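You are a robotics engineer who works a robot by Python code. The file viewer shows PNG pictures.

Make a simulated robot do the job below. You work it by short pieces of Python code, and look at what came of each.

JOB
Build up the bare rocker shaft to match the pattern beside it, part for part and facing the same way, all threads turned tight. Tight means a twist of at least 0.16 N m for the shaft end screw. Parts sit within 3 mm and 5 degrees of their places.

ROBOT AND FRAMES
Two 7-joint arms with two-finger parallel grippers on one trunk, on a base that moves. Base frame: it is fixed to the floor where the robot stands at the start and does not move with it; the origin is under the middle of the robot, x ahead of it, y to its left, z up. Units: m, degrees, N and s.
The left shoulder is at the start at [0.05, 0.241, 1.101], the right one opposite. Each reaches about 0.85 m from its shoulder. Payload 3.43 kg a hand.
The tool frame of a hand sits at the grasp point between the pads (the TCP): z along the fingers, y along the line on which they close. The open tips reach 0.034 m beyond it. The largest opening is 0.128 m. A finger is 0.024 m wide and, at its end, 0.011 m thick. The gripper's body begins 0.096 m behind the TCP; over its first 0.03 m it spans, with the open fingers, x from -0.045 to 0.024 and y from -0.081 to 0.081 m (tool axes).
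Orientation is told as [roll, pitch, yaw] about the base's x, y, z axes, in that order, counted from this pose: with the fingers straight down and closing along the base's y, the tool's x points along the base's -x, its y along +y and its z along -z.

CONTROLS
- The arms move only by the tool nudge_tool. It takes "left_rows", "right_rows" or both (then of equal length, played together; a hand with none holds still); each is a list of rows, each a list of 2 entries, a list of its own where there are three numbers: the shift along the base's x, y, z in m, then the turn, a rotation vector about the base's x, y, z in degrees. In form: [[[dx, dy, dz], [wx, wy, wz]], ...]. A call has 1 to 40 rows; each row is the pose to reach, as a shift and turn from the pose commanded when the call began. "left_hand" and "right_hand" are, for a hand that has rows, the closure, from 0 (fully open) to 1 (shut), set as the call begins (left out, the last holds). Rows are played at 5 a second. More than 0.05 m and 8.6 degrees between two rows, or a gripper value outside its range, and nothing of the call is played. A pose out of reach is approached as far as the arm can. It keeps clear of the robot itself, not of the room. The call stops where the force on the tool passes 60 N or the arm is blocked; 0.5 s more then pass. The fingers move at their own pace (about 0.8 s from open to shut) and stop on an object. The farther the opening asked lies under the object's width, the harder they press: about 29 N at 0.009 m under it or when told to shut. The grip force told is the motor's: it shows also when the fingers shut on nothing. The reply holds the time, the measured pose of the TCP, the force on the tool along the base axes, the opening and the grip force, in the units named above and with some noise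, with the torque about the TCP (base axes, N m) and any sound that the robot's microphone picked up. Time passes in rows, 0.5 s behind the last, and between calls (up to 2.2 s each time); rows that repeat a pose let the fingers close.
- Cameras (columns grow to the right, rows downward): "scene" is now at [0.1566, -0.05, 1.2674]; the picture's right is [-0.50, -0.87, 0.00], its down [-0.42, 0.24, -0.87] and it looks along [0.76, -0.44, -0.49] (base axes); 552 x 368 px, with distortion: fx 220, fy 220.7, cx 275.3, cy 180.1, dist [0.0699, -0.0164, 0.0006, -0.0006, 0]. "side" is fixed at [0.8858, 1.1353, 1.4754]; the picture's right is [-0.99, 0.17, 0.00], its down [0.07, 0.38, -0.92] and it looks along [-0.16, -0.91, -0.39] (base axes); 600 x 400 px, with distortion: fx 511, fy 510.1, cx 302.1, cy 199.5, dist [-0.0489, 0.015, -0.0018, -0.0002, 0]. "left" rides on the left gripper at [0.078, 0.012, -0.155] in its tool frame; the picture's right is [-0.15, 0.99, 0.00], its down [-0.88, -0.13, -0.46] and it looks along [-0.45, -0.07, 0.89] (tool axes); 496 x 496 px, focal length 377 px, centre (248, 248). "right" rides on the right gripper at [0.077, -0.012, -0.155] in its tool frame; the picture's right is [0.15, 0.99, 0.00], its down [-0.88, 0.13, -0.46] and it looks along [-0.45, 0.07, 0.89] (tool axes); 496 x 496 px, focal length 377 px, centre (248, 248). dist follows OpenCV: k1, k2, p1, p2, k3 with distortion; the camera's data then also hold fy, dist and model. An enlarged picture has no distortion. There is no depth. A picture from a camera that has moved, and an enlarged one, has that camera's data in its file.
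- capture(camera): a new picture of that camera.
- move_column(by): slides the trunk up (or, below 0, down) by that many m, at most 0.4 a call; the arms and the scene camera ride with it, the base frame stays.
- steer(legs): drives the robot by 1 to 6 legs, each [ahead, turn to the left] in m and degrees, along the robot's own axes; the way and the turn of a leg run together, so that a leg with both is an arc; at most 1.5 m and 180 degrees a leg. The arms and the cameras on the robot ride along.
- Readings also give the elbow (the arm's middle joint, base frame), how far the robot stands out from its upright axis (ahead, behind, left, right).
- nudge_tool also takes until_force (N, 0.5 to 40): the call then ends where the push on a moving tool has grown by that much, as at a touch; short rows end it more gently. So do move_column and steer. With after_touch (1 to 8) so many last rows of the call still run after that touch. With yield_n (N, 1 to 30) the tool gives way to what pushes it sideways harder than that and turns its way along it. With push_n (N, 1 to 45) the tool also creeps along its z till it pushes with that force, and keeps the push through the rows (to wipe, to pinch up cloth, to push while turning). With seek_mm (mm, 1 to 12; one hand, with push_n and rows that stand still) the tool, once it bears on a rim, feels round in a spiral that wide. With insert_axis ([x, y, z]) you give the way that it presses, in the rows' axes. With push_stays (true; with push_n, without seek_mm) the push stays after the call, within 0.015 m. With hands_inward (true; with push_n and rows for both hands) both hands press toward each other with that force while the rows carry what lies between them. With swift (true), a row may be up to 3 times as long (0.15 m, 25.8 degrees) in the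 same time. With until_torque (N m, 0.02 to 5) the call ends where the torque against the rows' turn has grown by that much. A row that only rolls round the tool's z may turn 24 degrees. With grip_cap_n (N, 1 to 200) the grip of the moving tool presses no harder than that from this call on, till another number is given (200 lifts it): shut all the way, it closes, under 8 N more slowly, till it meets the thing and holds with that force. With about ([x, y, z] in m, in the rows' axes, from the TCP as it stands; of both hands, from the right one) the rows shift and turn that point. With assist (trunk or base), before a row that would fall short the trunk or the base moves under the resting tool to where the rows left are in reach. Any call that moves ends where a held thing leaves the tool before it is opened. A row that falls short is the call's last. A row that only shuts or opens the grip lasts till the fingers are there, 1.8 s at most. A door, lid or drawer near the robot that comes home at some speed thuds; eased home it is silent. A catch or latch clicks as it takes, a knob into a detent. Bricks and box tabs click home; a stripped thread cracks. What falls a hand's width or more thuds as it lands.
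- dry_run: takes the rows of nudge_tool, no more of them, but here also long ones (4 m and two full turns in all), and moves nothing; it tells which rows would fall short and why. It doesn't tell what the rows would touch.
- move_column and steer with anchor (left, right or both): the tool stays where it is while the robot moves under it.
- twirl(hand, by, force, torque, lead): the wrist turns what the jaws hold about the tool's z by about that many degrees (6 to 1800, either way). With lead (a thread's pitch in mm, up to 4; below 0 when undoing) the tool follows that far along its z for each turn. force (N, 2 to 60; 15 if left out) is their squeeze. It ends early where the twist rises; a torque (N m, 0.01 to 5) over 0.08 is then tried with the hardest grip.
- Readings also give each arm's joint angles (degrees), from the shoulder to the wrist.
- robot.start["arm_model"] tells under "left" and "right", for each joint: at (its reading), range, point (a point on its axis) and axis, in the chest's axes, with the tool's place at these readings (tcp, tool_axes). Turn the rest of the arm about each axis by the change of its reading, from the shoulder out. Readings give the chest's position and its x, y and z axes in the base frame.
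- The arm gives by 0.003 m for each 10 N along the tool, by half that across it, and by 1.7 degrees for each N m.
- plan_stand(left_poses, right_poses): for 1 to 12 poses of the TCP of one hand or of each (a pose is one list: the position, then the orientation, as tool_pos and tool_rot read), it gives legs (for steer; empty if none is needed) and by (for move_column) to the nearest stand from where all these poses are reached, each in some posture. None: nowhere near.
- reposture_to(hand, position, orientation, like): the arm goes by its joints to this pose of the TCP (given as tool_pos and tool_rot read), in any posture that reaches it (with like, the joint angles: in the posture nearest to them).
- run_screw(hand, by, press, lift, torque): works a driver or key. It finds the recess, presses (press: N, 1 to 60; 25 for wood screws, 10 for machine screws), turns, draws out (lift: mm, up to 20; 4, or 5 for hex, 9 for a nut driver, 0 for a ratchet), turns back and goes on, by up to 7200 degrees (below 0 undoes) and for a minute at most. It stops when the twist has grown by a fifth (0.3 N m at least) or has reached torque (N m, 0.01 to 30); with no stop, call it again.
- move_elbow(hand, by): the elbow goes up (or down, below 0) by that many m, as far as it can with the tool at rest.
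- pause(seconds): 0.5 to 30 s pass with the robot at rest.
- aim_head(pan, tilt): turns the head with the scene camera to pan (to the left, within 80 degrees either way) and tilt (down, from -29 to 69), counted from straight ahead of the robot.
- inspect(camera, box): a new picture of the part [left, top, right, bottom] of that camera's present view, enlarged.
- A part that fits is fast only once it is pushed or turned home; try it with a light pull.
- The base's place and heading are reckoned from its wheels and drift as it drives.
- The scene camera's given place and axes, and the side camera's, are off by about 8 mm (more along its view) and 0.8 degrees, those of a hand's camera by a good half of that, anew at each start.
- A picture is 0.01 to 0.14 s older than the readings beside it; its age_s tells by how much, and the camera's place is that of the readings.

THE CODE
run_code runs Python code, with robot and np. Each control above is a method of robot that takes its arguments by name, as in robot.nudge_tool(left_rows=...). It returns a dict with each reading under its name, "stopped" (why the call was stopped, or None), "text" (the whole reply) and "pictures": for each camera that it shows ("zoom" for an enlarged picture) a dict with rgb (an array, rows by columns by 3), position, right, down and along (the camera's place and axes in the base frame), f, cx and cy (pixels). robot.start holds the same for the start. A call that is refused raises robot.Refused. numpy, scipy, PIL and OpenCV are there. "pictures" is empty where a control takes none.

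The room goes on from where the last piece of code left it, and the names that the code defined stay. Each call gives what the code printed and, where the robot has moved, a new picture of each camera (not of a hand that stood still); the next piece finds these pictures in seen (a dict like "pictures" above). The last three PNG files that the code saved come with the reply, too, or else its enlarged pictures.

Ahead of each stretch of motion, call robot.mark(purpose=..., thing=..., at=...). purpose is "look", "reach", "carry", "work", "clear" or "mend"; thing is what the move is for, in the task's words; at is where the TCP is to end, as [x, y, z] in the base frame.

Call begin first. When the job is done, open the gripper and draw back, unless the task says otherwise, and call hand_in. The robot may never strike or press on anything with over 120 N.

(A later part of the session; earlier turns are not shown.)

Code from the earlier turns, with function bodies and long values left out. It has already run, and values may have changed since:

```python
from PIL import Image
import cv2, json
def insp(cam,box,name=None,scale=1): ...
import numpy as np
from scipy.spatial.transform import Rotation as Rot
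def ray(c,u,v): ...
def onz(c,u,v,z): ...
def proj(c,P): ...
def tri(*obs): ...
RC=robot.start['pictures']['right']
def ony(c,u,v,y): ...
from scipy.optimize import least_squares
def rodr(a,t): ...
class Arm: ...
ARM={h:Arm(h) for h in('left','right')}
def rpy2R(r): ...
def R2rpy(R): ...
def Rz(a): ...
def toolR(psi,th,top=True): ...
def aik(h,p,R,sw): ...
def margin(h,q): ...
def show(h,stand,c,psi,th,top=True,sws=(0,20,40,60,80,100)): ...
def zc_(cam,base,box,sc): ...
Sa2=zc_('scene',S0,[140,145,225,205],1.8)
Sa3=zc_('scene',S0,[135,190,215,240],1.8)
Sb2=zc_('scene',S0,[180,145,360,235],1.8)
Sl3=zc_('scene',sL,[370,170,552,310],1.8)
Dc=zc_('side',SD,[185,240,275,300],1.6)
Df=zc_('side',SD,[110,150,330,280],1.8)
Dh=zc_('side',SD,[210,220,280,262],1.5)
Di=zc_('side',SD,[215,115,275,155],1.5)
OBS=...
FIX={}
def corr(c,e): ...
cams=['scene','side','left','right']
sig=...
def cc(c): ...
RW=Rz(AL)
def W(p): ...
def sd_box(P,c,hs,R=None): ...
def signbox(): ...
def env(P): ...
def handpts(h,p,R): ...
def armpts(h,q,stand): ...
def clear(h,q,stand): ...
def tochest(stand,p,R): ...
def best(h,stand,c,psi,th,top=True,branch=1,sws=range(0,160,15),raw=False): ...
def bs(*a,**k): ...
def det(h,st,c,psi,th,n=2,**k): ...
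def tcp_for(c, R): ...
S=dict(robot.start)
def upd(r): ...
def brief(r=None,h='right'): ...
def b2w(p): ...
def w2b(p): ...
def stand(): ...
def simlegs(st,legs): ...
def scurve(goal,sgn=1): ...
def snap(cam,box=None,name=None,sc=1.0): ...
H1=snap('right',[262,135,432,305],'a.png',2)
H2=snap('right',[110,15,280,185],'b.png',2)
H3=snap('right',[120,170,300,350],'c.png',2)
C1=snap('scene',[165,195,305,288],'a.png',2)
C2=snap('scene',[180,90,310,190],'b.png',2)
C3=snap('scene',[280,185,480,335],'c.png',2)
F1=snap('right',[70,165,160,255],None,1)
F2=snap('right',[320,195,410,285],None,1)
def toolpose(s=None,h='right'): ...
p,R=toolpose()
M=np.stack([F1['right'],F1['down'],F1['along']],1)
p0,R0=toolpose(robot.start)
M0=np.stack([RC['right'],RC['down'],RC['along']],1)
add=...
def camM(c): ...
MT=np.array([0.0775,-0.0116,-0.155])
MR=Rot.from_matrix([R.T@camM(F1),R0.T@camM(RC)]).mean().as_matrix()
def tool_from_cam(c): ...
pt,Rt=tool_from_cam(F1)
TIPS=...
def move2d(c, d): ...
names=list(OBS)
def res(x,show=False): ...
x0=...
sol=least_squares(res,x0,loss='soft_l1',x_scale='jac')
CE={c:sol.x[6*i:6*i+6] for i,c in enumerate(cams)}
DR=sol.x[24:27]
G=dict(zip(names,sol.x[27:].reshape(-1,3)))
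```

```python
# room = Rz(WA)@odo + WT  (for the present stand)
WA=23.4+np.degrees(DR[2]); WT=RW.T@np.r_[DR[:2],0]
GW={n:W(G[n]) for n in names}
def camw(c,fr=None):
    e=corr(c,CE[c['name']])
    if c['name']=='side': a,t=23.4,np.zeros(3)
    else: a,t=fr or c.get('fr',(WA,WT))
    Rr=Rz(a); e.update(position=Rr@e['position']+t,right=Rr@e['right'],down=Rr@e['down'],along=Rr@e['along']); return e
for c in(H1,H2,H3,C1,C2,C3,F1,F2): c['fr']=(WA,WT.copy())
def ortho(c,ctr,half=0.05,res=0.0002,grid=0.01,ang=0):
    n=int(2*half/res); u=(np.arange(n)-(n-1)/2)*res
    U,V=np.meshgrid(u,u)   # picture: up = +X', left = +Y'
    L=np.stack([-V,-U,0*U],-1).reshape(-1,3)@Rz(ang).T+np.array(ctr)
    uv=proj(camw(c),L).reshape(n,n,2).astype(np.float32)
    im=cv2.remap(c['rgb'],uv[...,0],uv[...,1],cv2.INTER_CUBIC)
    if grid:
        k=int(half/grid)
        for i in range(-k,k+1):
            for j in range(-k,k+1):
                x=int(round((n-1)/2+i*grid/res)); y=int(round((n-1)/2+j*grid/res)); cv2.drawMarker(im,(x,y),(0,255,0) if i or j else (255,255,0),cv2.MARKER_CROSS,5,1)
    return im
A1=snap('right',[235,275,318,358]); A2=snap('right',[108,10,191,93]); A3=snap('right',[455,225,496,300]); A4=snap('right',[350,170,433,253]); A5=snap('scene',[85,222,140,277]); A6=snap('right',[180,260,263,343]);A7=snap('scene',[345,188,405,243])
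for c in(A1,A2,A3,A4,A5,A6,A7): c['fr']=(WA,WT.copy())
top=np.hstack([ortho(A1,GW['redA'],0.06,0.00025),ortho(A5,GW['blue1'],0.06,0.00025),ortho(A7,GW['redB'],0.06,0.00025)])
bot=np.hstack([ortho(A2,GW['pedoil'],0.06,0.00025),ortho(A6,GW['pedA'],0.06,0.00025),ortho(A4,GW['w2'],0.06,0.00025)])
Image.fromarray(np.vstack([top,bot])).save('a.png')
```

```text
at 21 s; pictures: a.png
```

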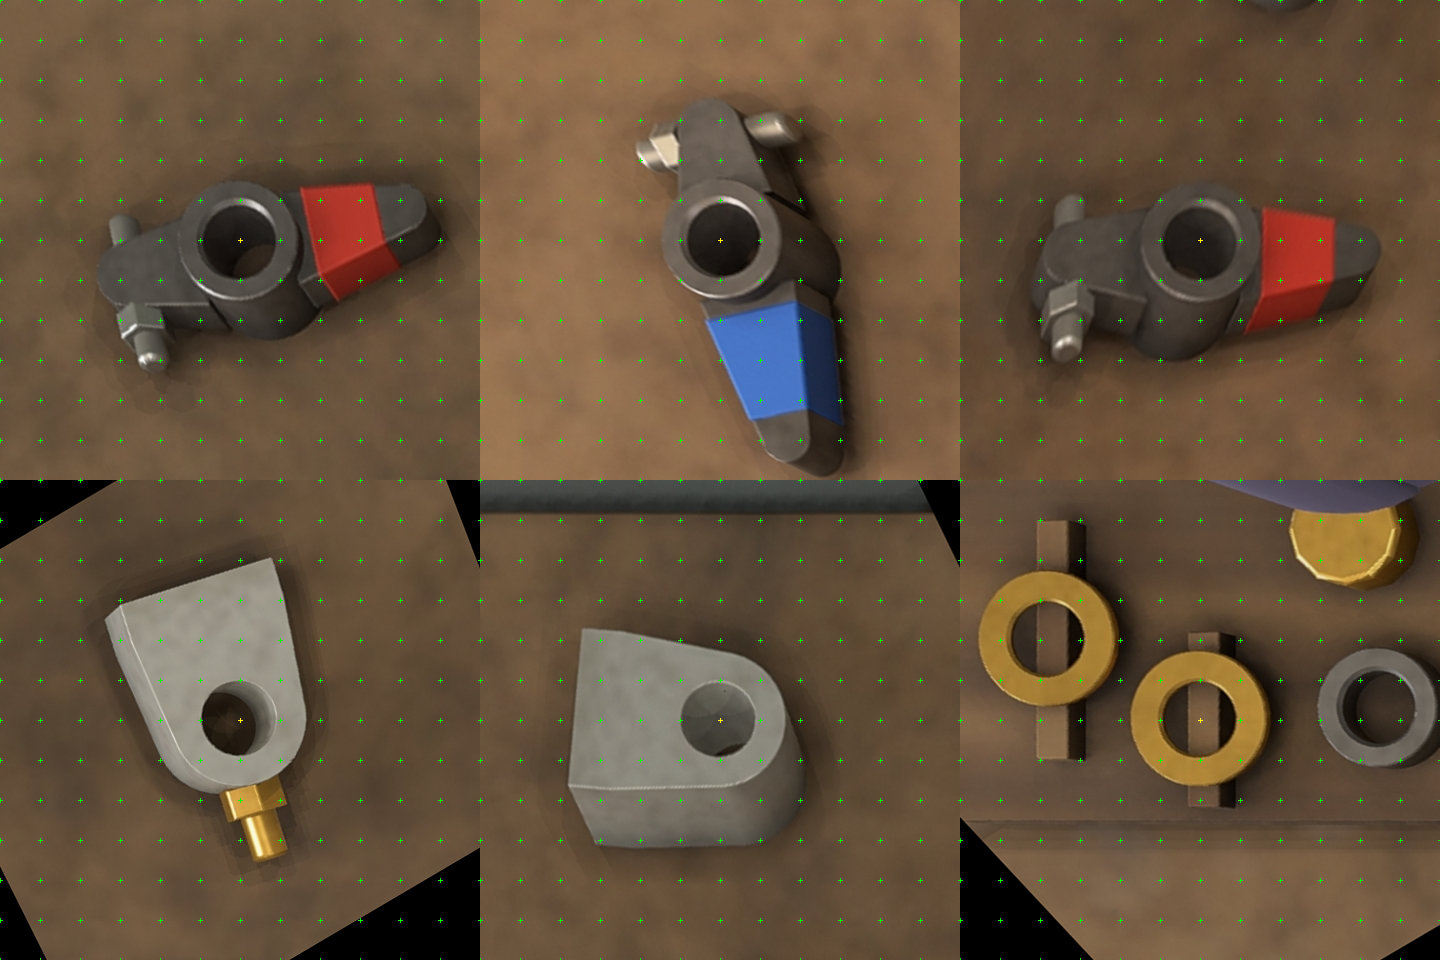

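```python
pt,Rt=tool_from_cam(H1)
for uv in[(600,476),(650,487),(715,565),(760,620),(825,685),(890,705),(985,820)]:
    o,d=ray(corr(H1,CE['right']),*uv); o=Rt.T@(o-pt); d=Rt.T@d
    print(uv,[(o+d*(x-o[0])/d[0]).round(4)[1:] for x in(0.012,0.008)])
# post, from the side camera: intersect with plane Y'=shaft+0.015
def onw(c,u,v,ax,val):
    o,d=ray(camw(c),u,v); return o+d*(val-o[ax])/d[ax]
print('post near face base',onw(Dh,302,277,2,0.768),onw(Dh,337,280,2,0.768),onw(Dh,377,232,2,0.768))
print('post from above',onw(H1,177,335,2,0.768),onw(H1,243,372,2,0.768))
print('boss',onw(Dh,432,205,1,0.081),onw(Dh,575,212,1,0.081),'shaft',onw(Dh,463,200,1,0.081),onw(Dh,538,203,1,0.081))
print('shaft top',onw(Di,389,140,1,0.081),onw(Di,486,143,1,0.081),onw(Di,412,126,1,0.081),onw(Di,462,128,1,0.081))
print('post top',onw(Di,187,236,1,0.096),onw(Di,203,239,1,0.096),onw(Di,232,300,1,0.096))
D1=snap('side',[380,120,500,400],'a.png',1.5)
D2=snap('side',[255,0,315,62],'b.png',1.5)
```

```text
(600, 476) [array([0.0682, 0.0335]), array([0.0725, 0.0447])]
(650, 487) [array([0.0728, 0.0323]), array([0.0775, 0.0435])]
(715, 565) [array([0.0733, 0.0145]), array([0.078 , 0.0246])]
(760, 620) [array([0.0735, 0.0034]), array([0.0782, 0.0129])]
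(825, 685) [array([ 0.0749, -0.0081]), array([0.0796, 0.0008])]
(890, 705) [array([ 0.0794, -0.0102]), array([ 0.0844, -0.0015])]
(985, 820) [array([ 0.0793, -0.0277]), array([ 0.0844, -0.02  ])]
post near face base [0.899  0.0948 0.768 ] [0.8904 0.0942 0.768 ] [0.89   0.0683 0.768 ]
post from above [0.8909 0.0683 0.768 ] [0.8904 0.0958 0.768 ]
boss [0.8707 0.081  0.7837] [0.835  0.081  0.7862] shaft [0.8629 0.081  0.786 ] [0.8442 0.081  0.7874]
shaft top [0.8629 0.081  1.1239] [0.8437 0.081  1.1245] [0.8582 0.081  1.1269] [0.8483 0.081  1.1271]
post top [0.8983 0.096  1.1071] [0.8951 0.096  1.1067] [0.89   0.096  1.0953]
at 21 s; pictures: a.png, b.png
```

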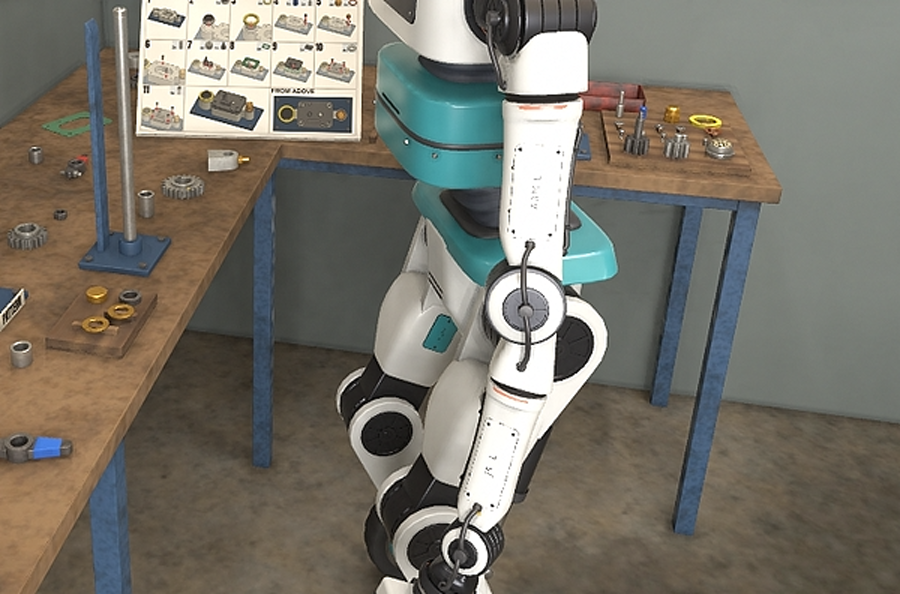

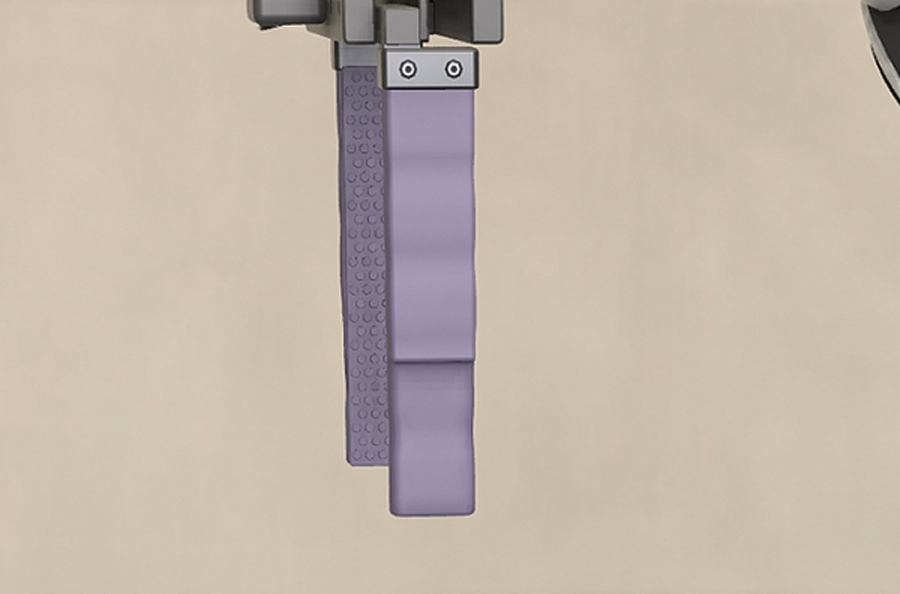

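```python
def circ(ctr,r,n=48,a0=0,a1=360):
    t=np.radians(np.linspace(a0,a1,n)); return np.array(ctr)+r*np.stack([np.cos(t),np.sin(t),0*t],1)
def draw(im,c,P,col=(0,255,0),th=1):
    uv=proj(camw(c),P); cv2.polylines(im,[np.round(uv*16).astype(np.int32).reshape(-1,1,2)],False,col,th,cv2.LINE_AA,4)
PAT=GW['patscrew'][:2].copy(); SHAFT=GW['shaft'][:2].copy()
P1=snap('side',[125,128,205,208],None,1.8); P2=snap('side',[135,198,215,278],None,1.8)
w,rk,pd,ss,ls,co=0.003,0.018,0.024,0.022,0.036,0.010
seq=[('washer',w,.017),('red',rk,.015),('ped',pd,.0165),('blue',rk,.015),('ss',ss,.013),('blue',rk,.015),('oil',pd,.0165),('red',rk,.015),('ls',ls,.013),('red',rk,.015),('ped',pd,.0165),('blue',rk,.015),('ss',ss,.013),('blue',rk,.015),('ped',pd,.0165),('red',rk,.015),('washer',w,.017),('collar',co,.015)]
ims=[]
for c in(P1,P2):
    im=c['rgb'].copy(); z=0.786
    for n,h,r in seq:
        draw(im,c,circ((*PAT,z),r,a0=150,a1=200),(0,255,0)); z+=h; draw(im,c,circ((*PAT,z),r,a0=150,a1=200),(255,0,255))
    ims.append(im[:,250:850])
print(z); Image.fromarray(np.hstack(ims)).save('a.png')
print('table from bases',onw(Dh,610,434,0,0.8080),onw(Dh,610,403,0,0.8080), tri((camw(C1),696,617),(camw(Dh),611,434)), tri((camw(C1),470,684),(camw(Dc),817,259)),tri((camw(C1),71,611),(camw(Dc),640,532)))
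```

```text
1.122
table from bases [0.808  0.1384 0.7609] [0.808  0.1376 0.7685] (array([0.8088, 0.1349, 0.7589]), [0.0002, 0.0002]) (array([0.7736, 0.2016, 0.7578]), [0.0003, 0.0003]) (array([0.7731, 0.3409, 0.7591]), [0.0001, 0.0001])
at 21 s; pictures: a.png
```

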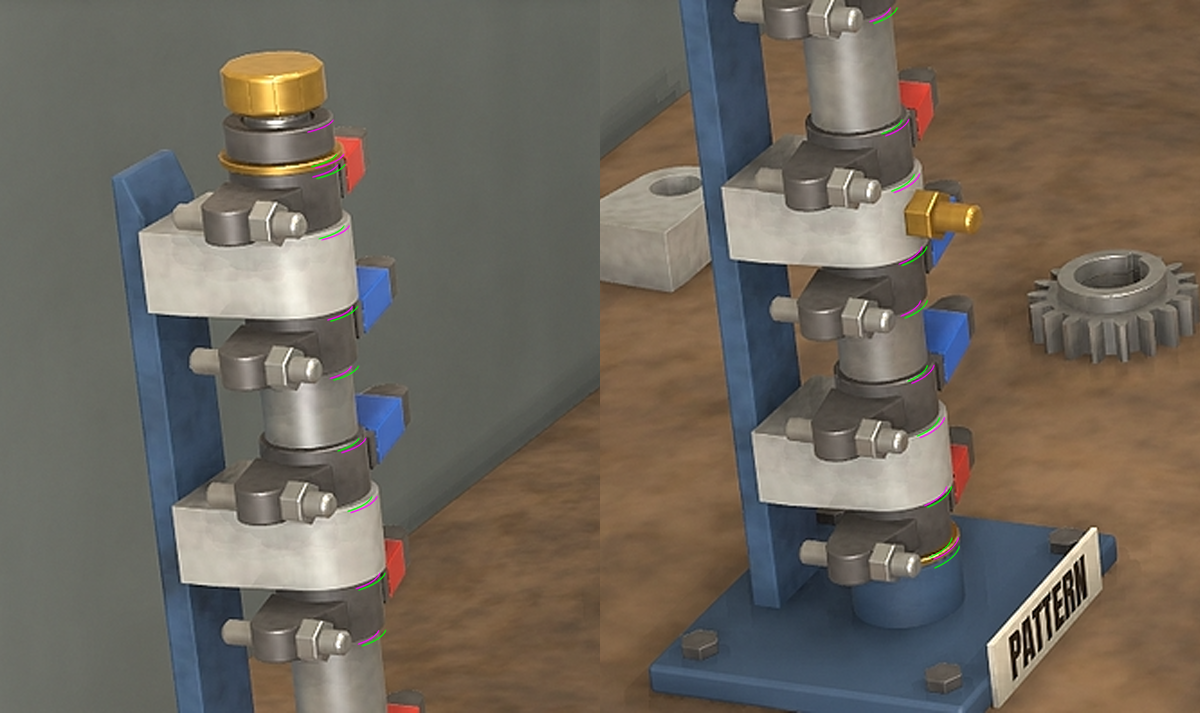

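```python
from scipy.spatial.transform import Slerp
ZT=0.7585; TH=40
def cur():
    p,R=toolpose(); return b2w(p),Rz(WA)@R
def grip_pose(c,psi,th=TH,fwd=0.0):
    """TCP pose with the lowest finger corner at c (room frame)"""
    R=toolR(psi,th,False); f=np.array([np.cos(np.radians(psi)),np.sin(np.radians(psi)),0])
    return np.array(c,float)+fwd*f-0.034*R[:,2]-(0.012*R[:,0] if th>3 else 0),R
def up(P,dz,dx=0,dy=0): return P[0]+np.array([dx,dy,dz]),P[1]
def dense(wps,rad=0.06):
    """polyline with rounded corners; returns positions, rotations"""
    P=[np.array(w[0],float) for w in wps]; Rs=Rot.from_matrix([w[1] for w in wps])
    L=[max(np.linalg.norm(P[i+1]-P[i]),0.3*(Rs[i+1]*Rs[i].inv()).magnitude(),1e-5) for i in range(len(P)-1)]
    s=np.r_[0,np.cumsum(L)]; sl=Slerp(s,Rs); Pa=np.array(P)
    lin=lambda t: np.array([np.interp(t,s,Pa[:,k]) for k in range(3)])
    T=np.linspace(0,s[-1],max(int(s[-1]/0.002),20)); X=lin(T).T; Q=sl(T)
    Ql=list(Q)
    for i in range(1,len(P)-1):
        r=min(wps[i][2] if len(wps[i])>2 else rad,0.5*L[i-1],0.5*L[i])
        if r<=0: continue
        a,b=lin(s[i]-r),lin(s[i]+r); qa,qb=sl(s[i]-r),sl(s[i]+r); va=(qa*Rs[i].inv()).as_rotvec(); vb=(qb*Rs[i].inv()).as_rotvec()
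        for j in np.where(np.abs(T-s[i])<r)[0]:
            u=(T[j]-s[i]+r)/(2*r); X[j]=(1-u)**2*a+2*u*(1-u)*P[i]+u*u*b; Ql[j]=Rot.from_rotvec((1-u)**2*va+u*u*vb)*Rs[i]
    return X,Rot.concatenate(Ql)
def sample(wps,v=0.042,acc=0.014,v0=0.008,v1=0.005,rad=0.06):
    X,Q=dense(wps,rad); d=np.maximum(np.linalg.norm(np.diff(X,axis=0),axis=1),0.32*(Q[1:]*Q[:-1].inv()).magnitude())+1e-9; s=np.r_[0,np.cumsum(d)]
    vel=np.minimum(v,np.minimum(np.sqrt(v0**2+2*acc*s),np.sqrt(v1**2+2*acc*0.6*(s[-1]-s))))
    t=np.r_[0,np.cumsum(d/(0.5*(vel[1:]+vel[:-1])))]; n=max(int(np.ceil(t[-1])),1)
    ss=np.interp(np.linspace(0,t[-1],n+1)[1:],t,s); ss=np.minimum(ss,s[-1])
    return list(zip(np.stack([np.interp(ss,s,X[:,k]) for k in range(3)],1),Slerp(s,Q)(ss).as_matrix()))
def torows(poses,start=None):
    p0,R0=start or cur(); Rb=Rz(-WA)
    return [[(Rb@(p-p0)).round(5).tolist(),(Rb@Rot.from_matrix(R@R0.T).as_rotvec(degrees=True)).round(3).tolist()] for p,R in poses]
def simq(poses,q=None,st=None,h='right',verbose=True):
    q=np.array(S[h+'_joint angles'] if q is None else q,float); st=st or stand(); worst={}; Qs=[]; em=0
    for p,R in poses:
        q,e=ARM[h].ik(*tochest(st,p,R),q); Qs.append(q); em=max(em,e)
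        for k,v in clear(h,q,st).items(): worst[k]=min(worst.get(k,9),v)
    if verbose: print('sim n',len(poses),'err',round(em,4),'qend',q.round(0),'margin',round(min(margin(h,a) for a in Qs)),{k:round(float(v),3) for k,v in worst.items() if v<0.1})
    return Qs
def jpath(q0,q1,st=None,h='right'):
    st=st or stand(); worst={}; Ps=[]
    for u in np.linspace(0,1,25):
        q=q0+(q1-q0)*u; Ps.append(Rz(st[2])@ARM[h].fk(q)[0]+np.array([st[0],st[1],st[3]]))
        for k,v in clear(h,q,st).items(): worst[k]=min(worst.get(k,9),v)
    Ps=np.array(Ps); d=(Ps[-1]-Ps[0]); d/=np.linalg.norm(d); dev=np.linalg.norm(np.cross(Ps-Ps[0],d),axis=1).max()
    print('dev',dev.round(3),'min',Ps.min(0),'max',Ps.max(0),{k:round(float(v),3) for k,v in worst.items() if v<0.15})
def closure(wd): return float(np.clip(1-wd/0.128,0,1))
print(stand(),cur()[0])
qn=np.array(S['right_joint angles'])
PA=grip_pose((0.90,-0.02,1.20),40)
for o in best('right',stand(),PA[0],40,40,top=False,branch=-1,raw=True)[:4]:
    print(o); jpath(qn,o[2])
Gw1=grip_pose((*GW['w1'][:2],0.7785),25,fwd=-0.0005)
qa=best('right',stand(),PA[0],40,40,top=False,branch=-1,raw=True,sws=[90])[0][2]
ps=sample([PA,grip_pose((0.835,0.25,1.19),30),up(Gw1,0.22),up(Gw1,0.05)]); Qs=simq(ps,qa)
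```

```text
(np.float64(0.36633416477085134), np.float64(-0.006635234741356393), np.float64(22.100510829580813), np.float64(1.1909999999999998)) [ 0.7979 -0.0954  1.341 ]
(np.float64(28.946739404671234), 90, array([132.9316,  59.6422, -95.562 , 115.0533,  97.8098, -78.0915,  40.5445]), 'self', np.float64(0.16330589287761899))
dev 0.265 min [ 0.7974 -0.3386  1.1954] max [ 0.9147 -0.0283  1.3538] {'sign': 0.138, 'self': 0.122}
(np.float64(24.108223086111593), 75, array([109.1451,  57.6931, -66.7828, 115.0533,  89.9373, -90.8918,  41.4134]), 'self', np.float64(0.1604008100176335))
dev 0.264 min [ 0.7974 -0.3348  1.1892] max [ 0.9148 -0.0283  1.3503] {'sign': 0.135, 'self': 0.122}
(np.float64(22.50034631864594), 105, array([-25.0325, 124.4997,  57.3806, 115.0533, 106.4888, -65.5468,  37.7082]), 'self', np.float64(0.15823182026118143))
dev 0.024 min [ 0.7974 -0.0972  1.2338] max [ 0.8912 -0.0281  1.3404] {'self': 0.122}
(np.float64(18.931556735061946), 90, array([-47.0684, 120.3578,  84.438 , 115.0533,  97.8098, -78.0915,  40.5445]), 'self', np.float64(0.16323327235507978))
dev 0.017 min [ 0.7974 -0.0972  1.2333] max [ 0.8903 -0.0281  1.3404] {'self': 0.122}
sim n 19 err 0.0 qend [  97.  -18. -127.   76.   61.  -60.  111.] margin 5 {'shaft': 0.087, 'self': 0.023}
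at 21 s; pictures: none, as the robot has not moved
```

```python
LOG=[]
def logpose():
    c=snap('right'); p,R=toolpose(); pc,Rc=tool_from_cam(c); pf,Rf=ARM['right'].fk(np.array(S['right_joint angles'])); Ax=np.array(S['chest axes']).T
    pf=Ax@pf+np.array(S['chest position']); LOG.append((p,R,c['position'],camM(c),pf,Ax@Rf))
    print('cam-read mm',((pc-p)*1000).round(1),'fk-read',((pf-p)*1000).round(1),'rot',Rot.from_matrix(Rc@R.T).as_rotvec(degrees=True).round(2))
logpose()
def repost(P,like):
    return upd(robot.reposture_to(hand='right',position=w2b(P[0]).tolist(),orientation=R2rpy(Rz(-WA)@P[1]).tolist(),like=list(map(float,like))))
def mark(purpose,thing,p): robot.mark(purpose=purpose,thing=thing,at=w2b(p).round(3).tolist())
mark('reach','brass washer',Gw1[0])
for c,psi,sw in[((0.88,0.10,1.22),35,95),((0.90,-0.02,1.22),40,85),((0.93,-0.16,1.22),35,80)]:
    PA=grip_pose(c,psi); o=[a for a in best('right',stand(),PA[0],psi,40,top=False,branch=-1,raw=True,sws=[sw]) if a[2][1]<90][0]
    print(o[2].round(0)); jpath(qn,o[2])
    try:
        r=repost(PA,o[2]); brief(r); logpose(); print(cur()[0]-PA[0]); break
    except robot.Refused as e: print('refused',e)
```

```text
cam-read mm [-1.4 -0.6 -0.4] fk-read [-0.8 -1.1 -0.6] rot [ 0.03  0.1  -0.1 ]
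[122.  35. -82. 104.  88. -88.  59.]
dev 0.255 min [ 0.7974 -0.3359  1.1797] max [0.9368 0.0926 1.3524] {'sign': 0.129, 'self': 0.113}
stopped None []
t 26.2 pos [0.8337, -0.2489, 1.254] rot [0.4, -40.2, 11.7] F [-1.3, -0.2, 1.6] M [-0.01, -0.02, -0.01] w 0.1281 0.0
  q [119.1, 34.5, -78.2, 104.2, 86.2, -90.1, 59.1] elb [0.6093, -0.5484, 1.3244] base [0.3317, -0.1434, -0.8] chest [0.3314, -0.1457, 1.191]
cam-read mm [ 0.6 -0.6 -0.3] fk-read [ 0.4 -0.8  0.6] rot [-0.05  0.16 -0.04]
[-0.0003  0.001   0.0002]
at 26 s; pictures: scene, right, side
```

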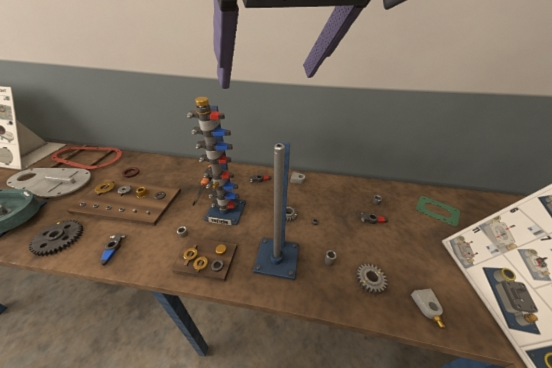

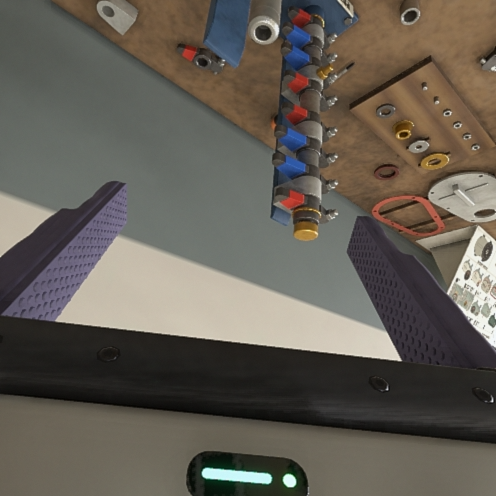

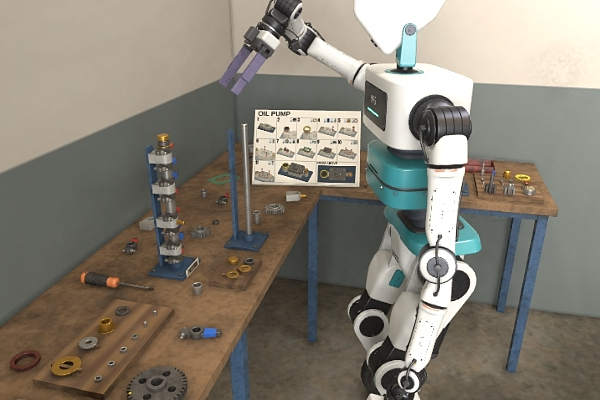

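```python
_snap=snap
def snap(*a,**k):
    z=_snap(*a,**k); z['fr']=(WA,WT.copy()); return z
H4=snap('right',[80,0,290,110],None,1.0);H4=snap('right',[85,0,295,210],None,2); H5=snap('right',[280,0,496,250],None,2)
Image.fromarray(H4['rgb'][:420]).save('a.png'); Image.fromarray(H5['rgb']).save('b.png')
for c in(H4,H5):
    print({n:proj(camw(c),GW[n]).round(0).tolist() for n in('shaft','patscrew','redA','pedA','spacer1','bFR','bBR','bFL')})
```

```text
{'shaft': [851.0, 131.0], 'patscrew': [1047.0, 1103.0], 'redA': [555.0, 286.0], 'pedA': [108.0, 44.0], 'spacer1': [1544.0, 67.0], 'bFR': [1646.0, 278.0], 'bBR': [1257.0, 512.0], 'bFL': [1949.0, 680.0]}
{'shaft': [76.0, 110.0], 'patscrew': [240.0, 926.0], 'redA': [-173.0, 240.0], 'pedA': [-548.0, 36.0], 'spacer1': [658.0, 56.0], 'bFR': [744.0, 233.0], 'bBR': [417.0, 430.0], 'bFL': [998.0, 571.0]}
at 26 s; pictures: a.png, b.png
```

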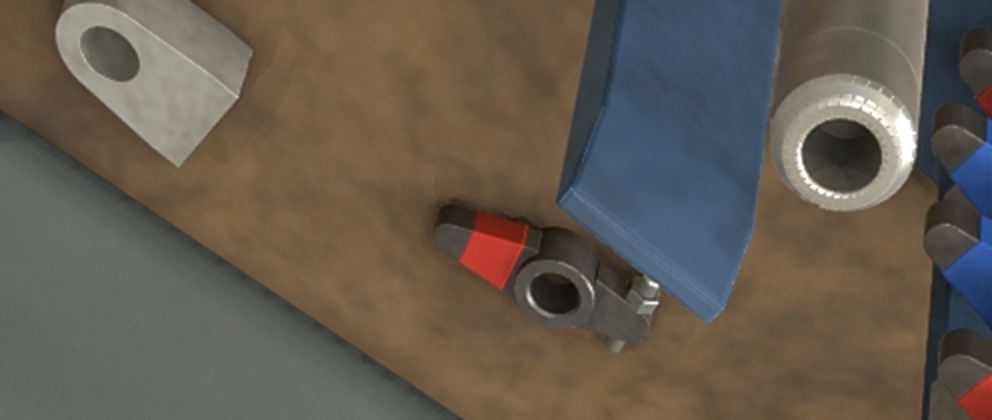

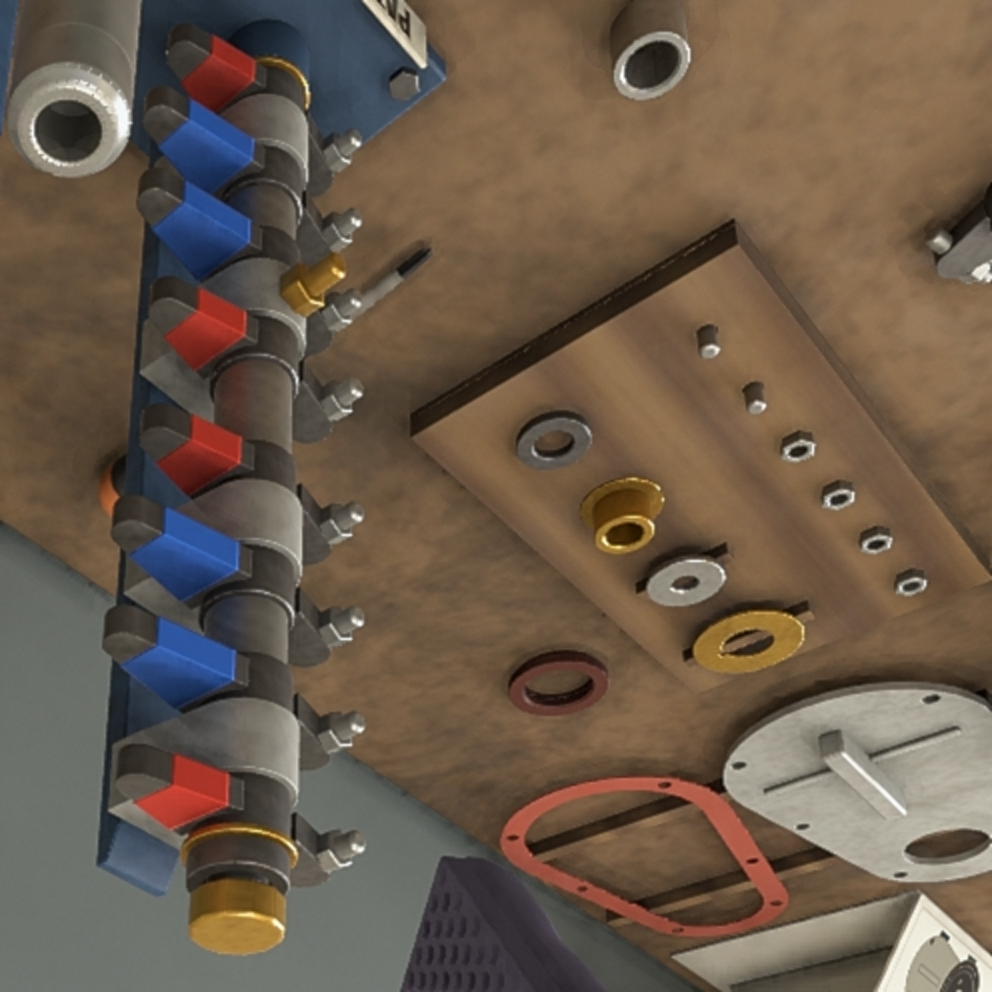

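```python
T1=snap('side',[205,45,285,105],None,1.5); T2=snap('scene',[200,20,350,100],None,1.6)
p,R=cur()
ims=[]
for c in(T1,T2):
    im=c['rgb'].copy()
    for sg in(-1,1):
        P=np.array([[0.012,sg*0.064,-0.01],[0.012,sg*0.064,0.034],[-0.012,sg*0.064,0.034],[-0.012,sg*0.064,-0.01]])@R.T+p
        draw(im,c,P); print(c['name'],sg,proj(camw(c),P[1:3]).round(0).tolist())
    ims.append(im)
Image.fromarray(ims[0]).save('a.png');Image.fromarray(ims[1]).save('b.png')
```

```text
side -1 [[258.0, 414.0], [191.0, 362.0]]
side 1 [[369.0, 494.0], [297.0, 439.0]]
scene -1 [[627.0, 389.0], [598.0, 311.0]]
scene 1 [[170.0, 448.0], [142.0, 359.0]]
at 26 s; pictures: a.png, b.png
```

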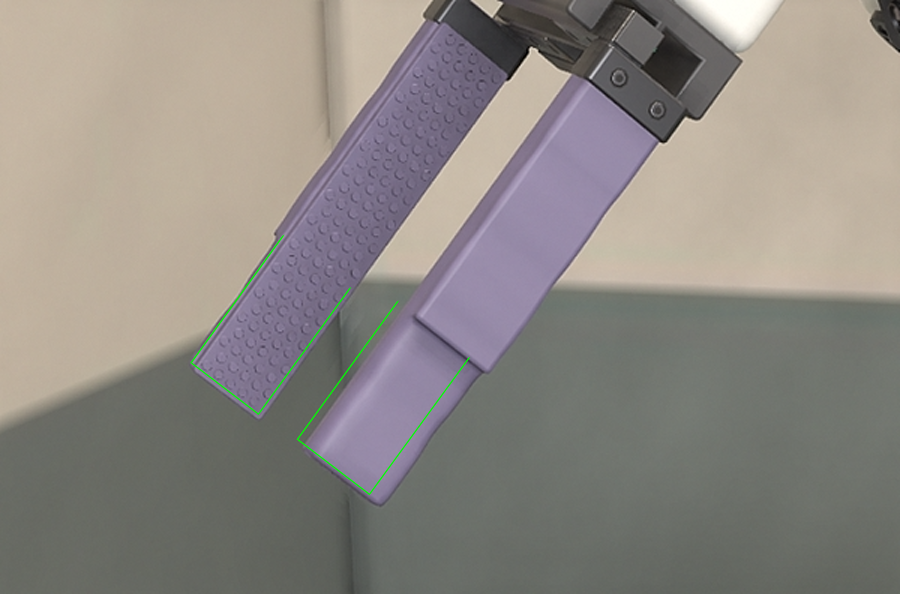

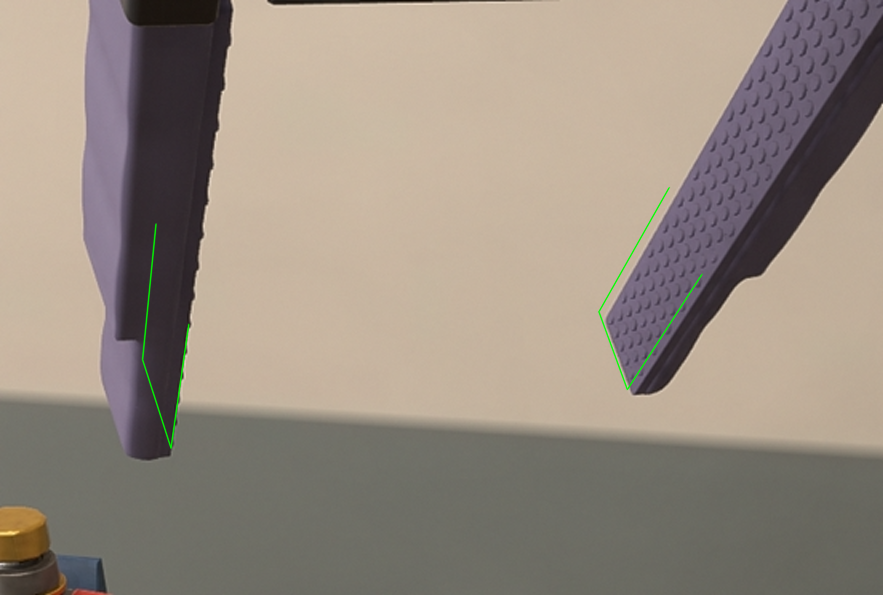

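```python
def go(wps,w=None,check=True,hold=0,v=0.042,v1=0.005,rad=0.06,acc=0.014,minclear=None,**kw):
    ps=sample([cur()]+list(wps),v=v,v1=v1,rad=rad,acc=acc); rows=torows(ps)
    if check:
        simq(ps); d=robot.dry_run(right_rows=rows[:40])
        if 'every row is in reach' not in d['text']: print('DRY',d['text']); return None
    rows=rows+[rows[-1]]*hold
    if w is not None: kw['right_hand']=closure(w)
    r=upd(robot.nudge_tool(right_rows=rows,**kw)); brief(r); print('  err mm',((cur()[0]-ps[-1][0])*1000).round(1),'deg',Rot.from_matrix(cur()[1]@ps[-1][1].T).as_rotvec(degrees=True).round(1))
    cl=clear('right',np.array(S['right_joint angles']),stand()); print('  clear',{k:round(float(v),3) for k,v in cl.items() if v<0.08})
    return r
mark('reach','brass washer',Gw1[0])
r=go([grip_pose((0.835,0.27,1.19),30)+(0.1,),up(Gw1,0.045)],w=0.047)
logpose()
```

```text
sim n 16 err 0.0 qend [  85.  -12. -114.   76.   48.  -70.  103.] margin 11 {'shaft': 0.067, 'self': 0.032}
stopped None ["right joints allow a turn about the tool's z of: [110.0, -80.0]"]
t 29.8 pos [0.8583, -0.0298, 0.8568] rot [-0.6, -39.9, 2.6] F [0.1, 0.0, 0.2] M [-0.03, 0.0, 0.02] w 0.047 0.0
  q [85.1, -11.8, -114.0, 76.1, 47.8, -70.0, 102.3] elb [0.6776, -0.3078, 1.1572] base [0.3317, -0.1434, -0.8] chest [0.3314, -0.1458, 1.191]
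  err mm [ 0.7 -0.2 -0.5] deg [-0.5 -0.1  0.1]
  clear {'shaft': 0.067, 'self': 0.033}
cam-read mm [ 0.2 -2.2 -0.9] fk-read [-0.1 -1.7  0.5] rot [-0.02  0.04  0.05]
at 30 s; pictures: scene, right, side
```

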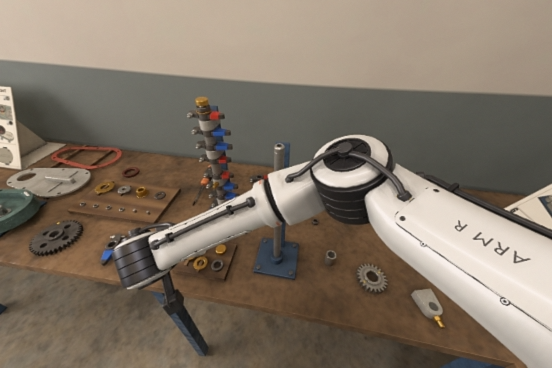

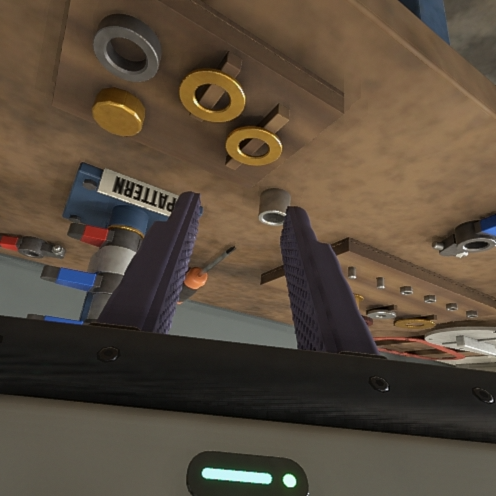

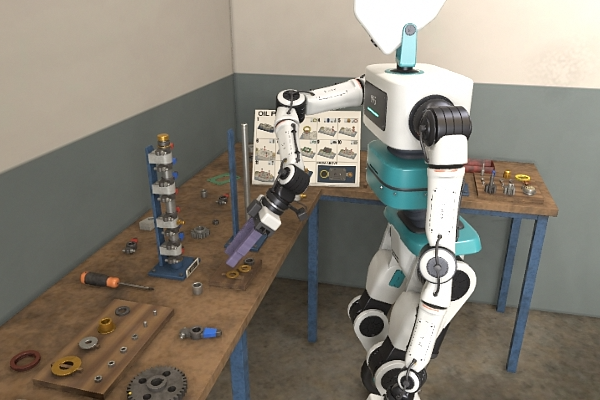

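```python
H6=snap('right',[80,0,320,240],'a.png',2); T3=snap('side',[205,235,275,292],'b.png',1.5)
print({n:proj(camw(H6),GW[n]).round(0).tolist() for n in('w1','w2','collar','screw','spacer1','pFR')})
p,R=cur()
for c in(H6,T3):
  for sg in(-1,1): print(c['name'],sg,proj(camw(c),np.array([[0.012,sg*0.0235,0.034],[-0.012,sg*0.0235,0.034]])@R.T+p).round(0).tolist())
```

```text
{'w1': [730.0, 600.0], 'w2': [558.0, 389.0], 'collar': [196.0, 211.0], 'screw': [157.0, 481.0], 'spacer1': [811.0, 898.0], 'pFR': [41.0, 762.0]}
right -1 [[522.0, 808.0], [506.0, 971.0]]
right 1 [[871.0, 857.0], [837.0, 1015.0]]
side -1 [[358.0, 224.0], [281.0, 177.0]]
side 1 [[371.0, 317.0], [292.0, 270.0]]
at 30 s; pictures: a.png, b.png
```

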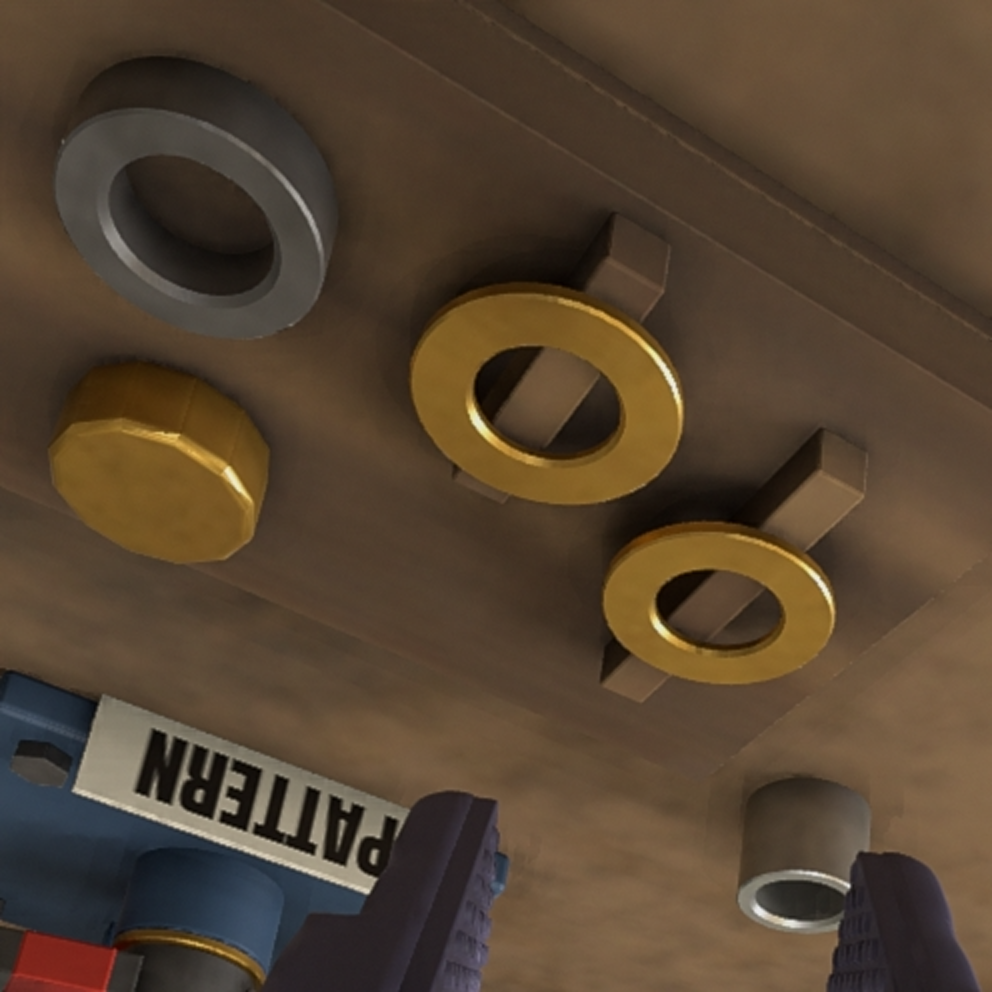

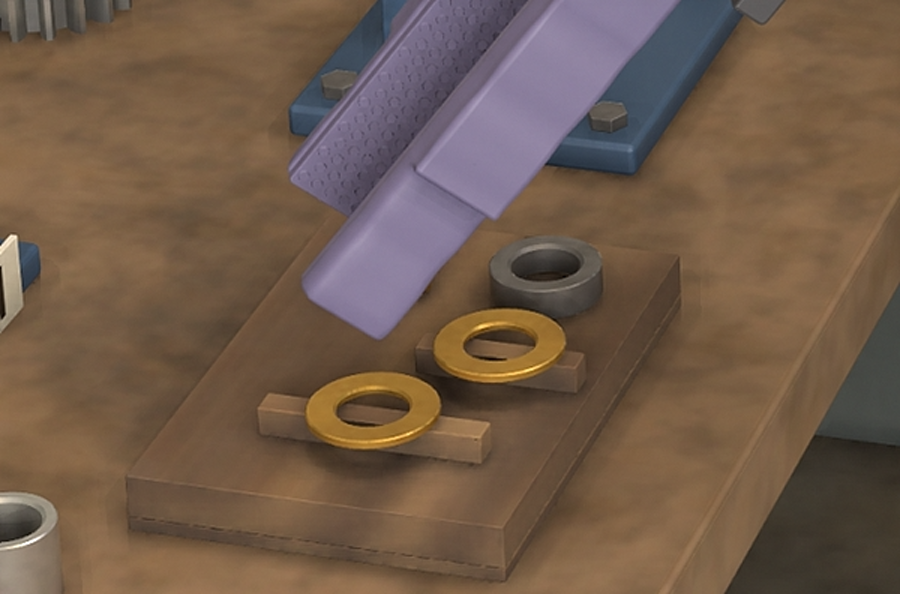

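```python
from scipy.optimize import minimize
from scipy.ndimage import map_coordinates, gaussian_filter
def arc(r,a0=0,a1=360,cx=0,step=0.001):
    n=max(int(np.radians(a1-a0)*r/step),4); t=np.radians(np.linspace(a0,a1,n,endpoint=False)); N=np.stack([np.cos(t),np.sin(t)],1); return np.hstack([r*N+[cx,0],N])
def seg(a,b,step=0.001):
    a,b=np.array(a),np.array(b); n=max(int(np.linalg.norm(b-a)/step),2); d=(b-a)/np.linalg.norm(b-a)
    return np.hstack([np.linspace(a,b,n),np.tile([d[1],-d[0]],(n,1))])
# part frames: +x points away from the hand (rocker: towards the tail, pedestal: towards the foot)
MODEL={'washer':np.vstack([arc(.0168),arc(.0097)]),'collar':np.vstack([arc(.0146),arc(.0101)]),'spacer':np.vstack([arc(.0127),arc(.0097)]),'shaft':np.vstack([arc(.005)]),
'screw':arc(.0128),'hub':np.vstack([arc(.0146),arc(.0099)]),
'ped':np.vstack([arc(.0093),arc(.0164,97,263),seg((-.002,.0163),(.027,.0197)),seg((-.002,-.0163),(.027,-.0197)),seg((.027,.0197),(.0358,.0197)),seg((.027,-.0197),(.0358,-.0197)),seg((.0358,-.0197),(.0358,.0197))])}
def fitpart(c,model,ctr,yaw=0,rng=0.006,yrng=0,half=0.03,res=0.00015,mask=None,scale=False):
    M=MODEL[model] if isinstance(model,str) else model
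    half=max(half,np.abs(M[:,:2]).max()*1.15+rng+.004)
    im=ortho(c,ctr,half,res,0); n=im.shape[0]; L=np.log(im.astype(float)+20)
    gy=np.stack([gaussian_filter(L[...,k],1.6,order=(1,0)) for k in range(3)],-1); gx=np.stack([gaussian_filter(L[...,k],1.6,order=(0,1)) for k in range(3)],-1)
    def pts(v):
        R2=Rz(v[2])[:2,:2]; s=v[3] if len(v)>3 else 1; P=s*M[:,:2]@R2.T+v[:2]/1000; N=M[:,2:]@R2.T
        return (n-1)/2-P[:,0]/res,(n-1)/2-P[:,1]/res,N
    def score(v):
        rr,cc_,N=pts(v); g=0
        for k in range(3): g=g+(map_coordinates(gy[...,k],[rr,cc_],order=1)*N[:,0]+map_coordinates(gx[...,k],[rr,cc_],order=1)*N[:,1])**2
        return -np.mean(np.tanh(np.sqrt(g)/0.08))
    g=np.arange(-rng,rng+1e-6,0.0005)*1000; ys=[yaw] if not yrng else np.arange(yaw-yrng,yaw+yrng+.1,1.5)
    v=min((np.array([a,b,y]) for a in g for b in g for y in ys),key=score)
    if yrng: v=minimize(score,v,method='Nelder-Mead',options=dict(initial_simplex=v+np.vstack([np.zeros(3),np.diag([.3,.3,.7])]),xatol=.02,fatol=1e-5)).x
    elif scale:
        u=np.r_[v[:2],1]; u=minimize(lambda u:score(np.r_[u[:2],yaw,u[2]]),u,method='Nelder-Mead',options=dict(initial_simplex=u+np.vstack([np.zeros(3),np.diag([.3,.3,.02])]),xatol=.002,fatol=1e-5)).x; v=np.r_[u[:2],yaw,u[2]]
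    else: v=np.r_[minimize(lambda u:score(np.r_[u,yaw]),v[:2],method='Nelder-Mead',options=dict(initial_simplex=v[:2]+np.vstack([np.zeros(2),np.diag([.3,.3])]),xatol=.02,fatol=1e-5)).x,yaw]
    rr,cc_,N=pts(v); im=im.copy()
    for a,b in zip(rr,cc_): cv2.circle(im,(int(b*16),int(a*16)),14,(0,255,0),-1,cv2.LINE_AA,4)
    P=np.array(ctr,float)+np.r_[v[:2]/1000,0]
    return dict(p=P,yaw=v[2],score=-score(v),im=im,d=v[:2],s=v[3] if len(v)>3 else 1,uv=proj(camw(c),P))
def sheet(ims,name='a.png',h=330,per=4):
    ims=[cv2.resize(i,(int(i.shape[1]*h/i.shape[0]),h),interpolation=cv2.INTER_AREA) for i in ims]
    rows=[np.hstack(ims[i:i+per]) for i in range(0,len(ims),per)]; wd=max(r.shape[1] for r in rows)
    Image.fromarray(np.vstack([np.pad(r,((0,0),(0,wd-r.shape[1]),(0,0))) for r in rows])).save(name)
ims=[];NEW={}
for c,lst in[(H6,[('w1','washer'),('w2','washer'),('collar','collar'),('screw','screw')]),(H4,[('shaft','shaft'),('redA','hub')]),(H5,[('spacer1','spacer')]),(A4,[('w1','washer')])]:
    for n,m in lst:
        f=fitpart(c,m,GW[n],rng=0.008,scale=True); print(n,f['d'].round(2),round(f['s'],3),round(f['score'],2),f['uv'].round(1)); ims.append(f['im']); NEW.setdefault(n,[]).append((c,*f['uv']))
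sheet(ims,h=260)
```

```text
w1 [3.72 0.12] 1.013 0.85 [716.9 613.6]
w2 [3.69 0.27] 1.014 0.89 [546.2 408.5]
collar [3.57 0.34] 1.001 0.7 [190.4 235.3]
screw [4.63 0.12] 0.989 0.61 [149.4 500.3]
shaft [3.12 1.46] 0.977 1.0 [841.5 156.2]
redA [4.1  2.04] 1.003 0.57 [552.8 295.9]
spacer1 [3.2  1.74] 1.015 0.84 [651.9  65.6]
w1 [0.32 0.5 ] 1.001 0.91 [359.8 316.1]
at 30 s; pictures: a.png
```

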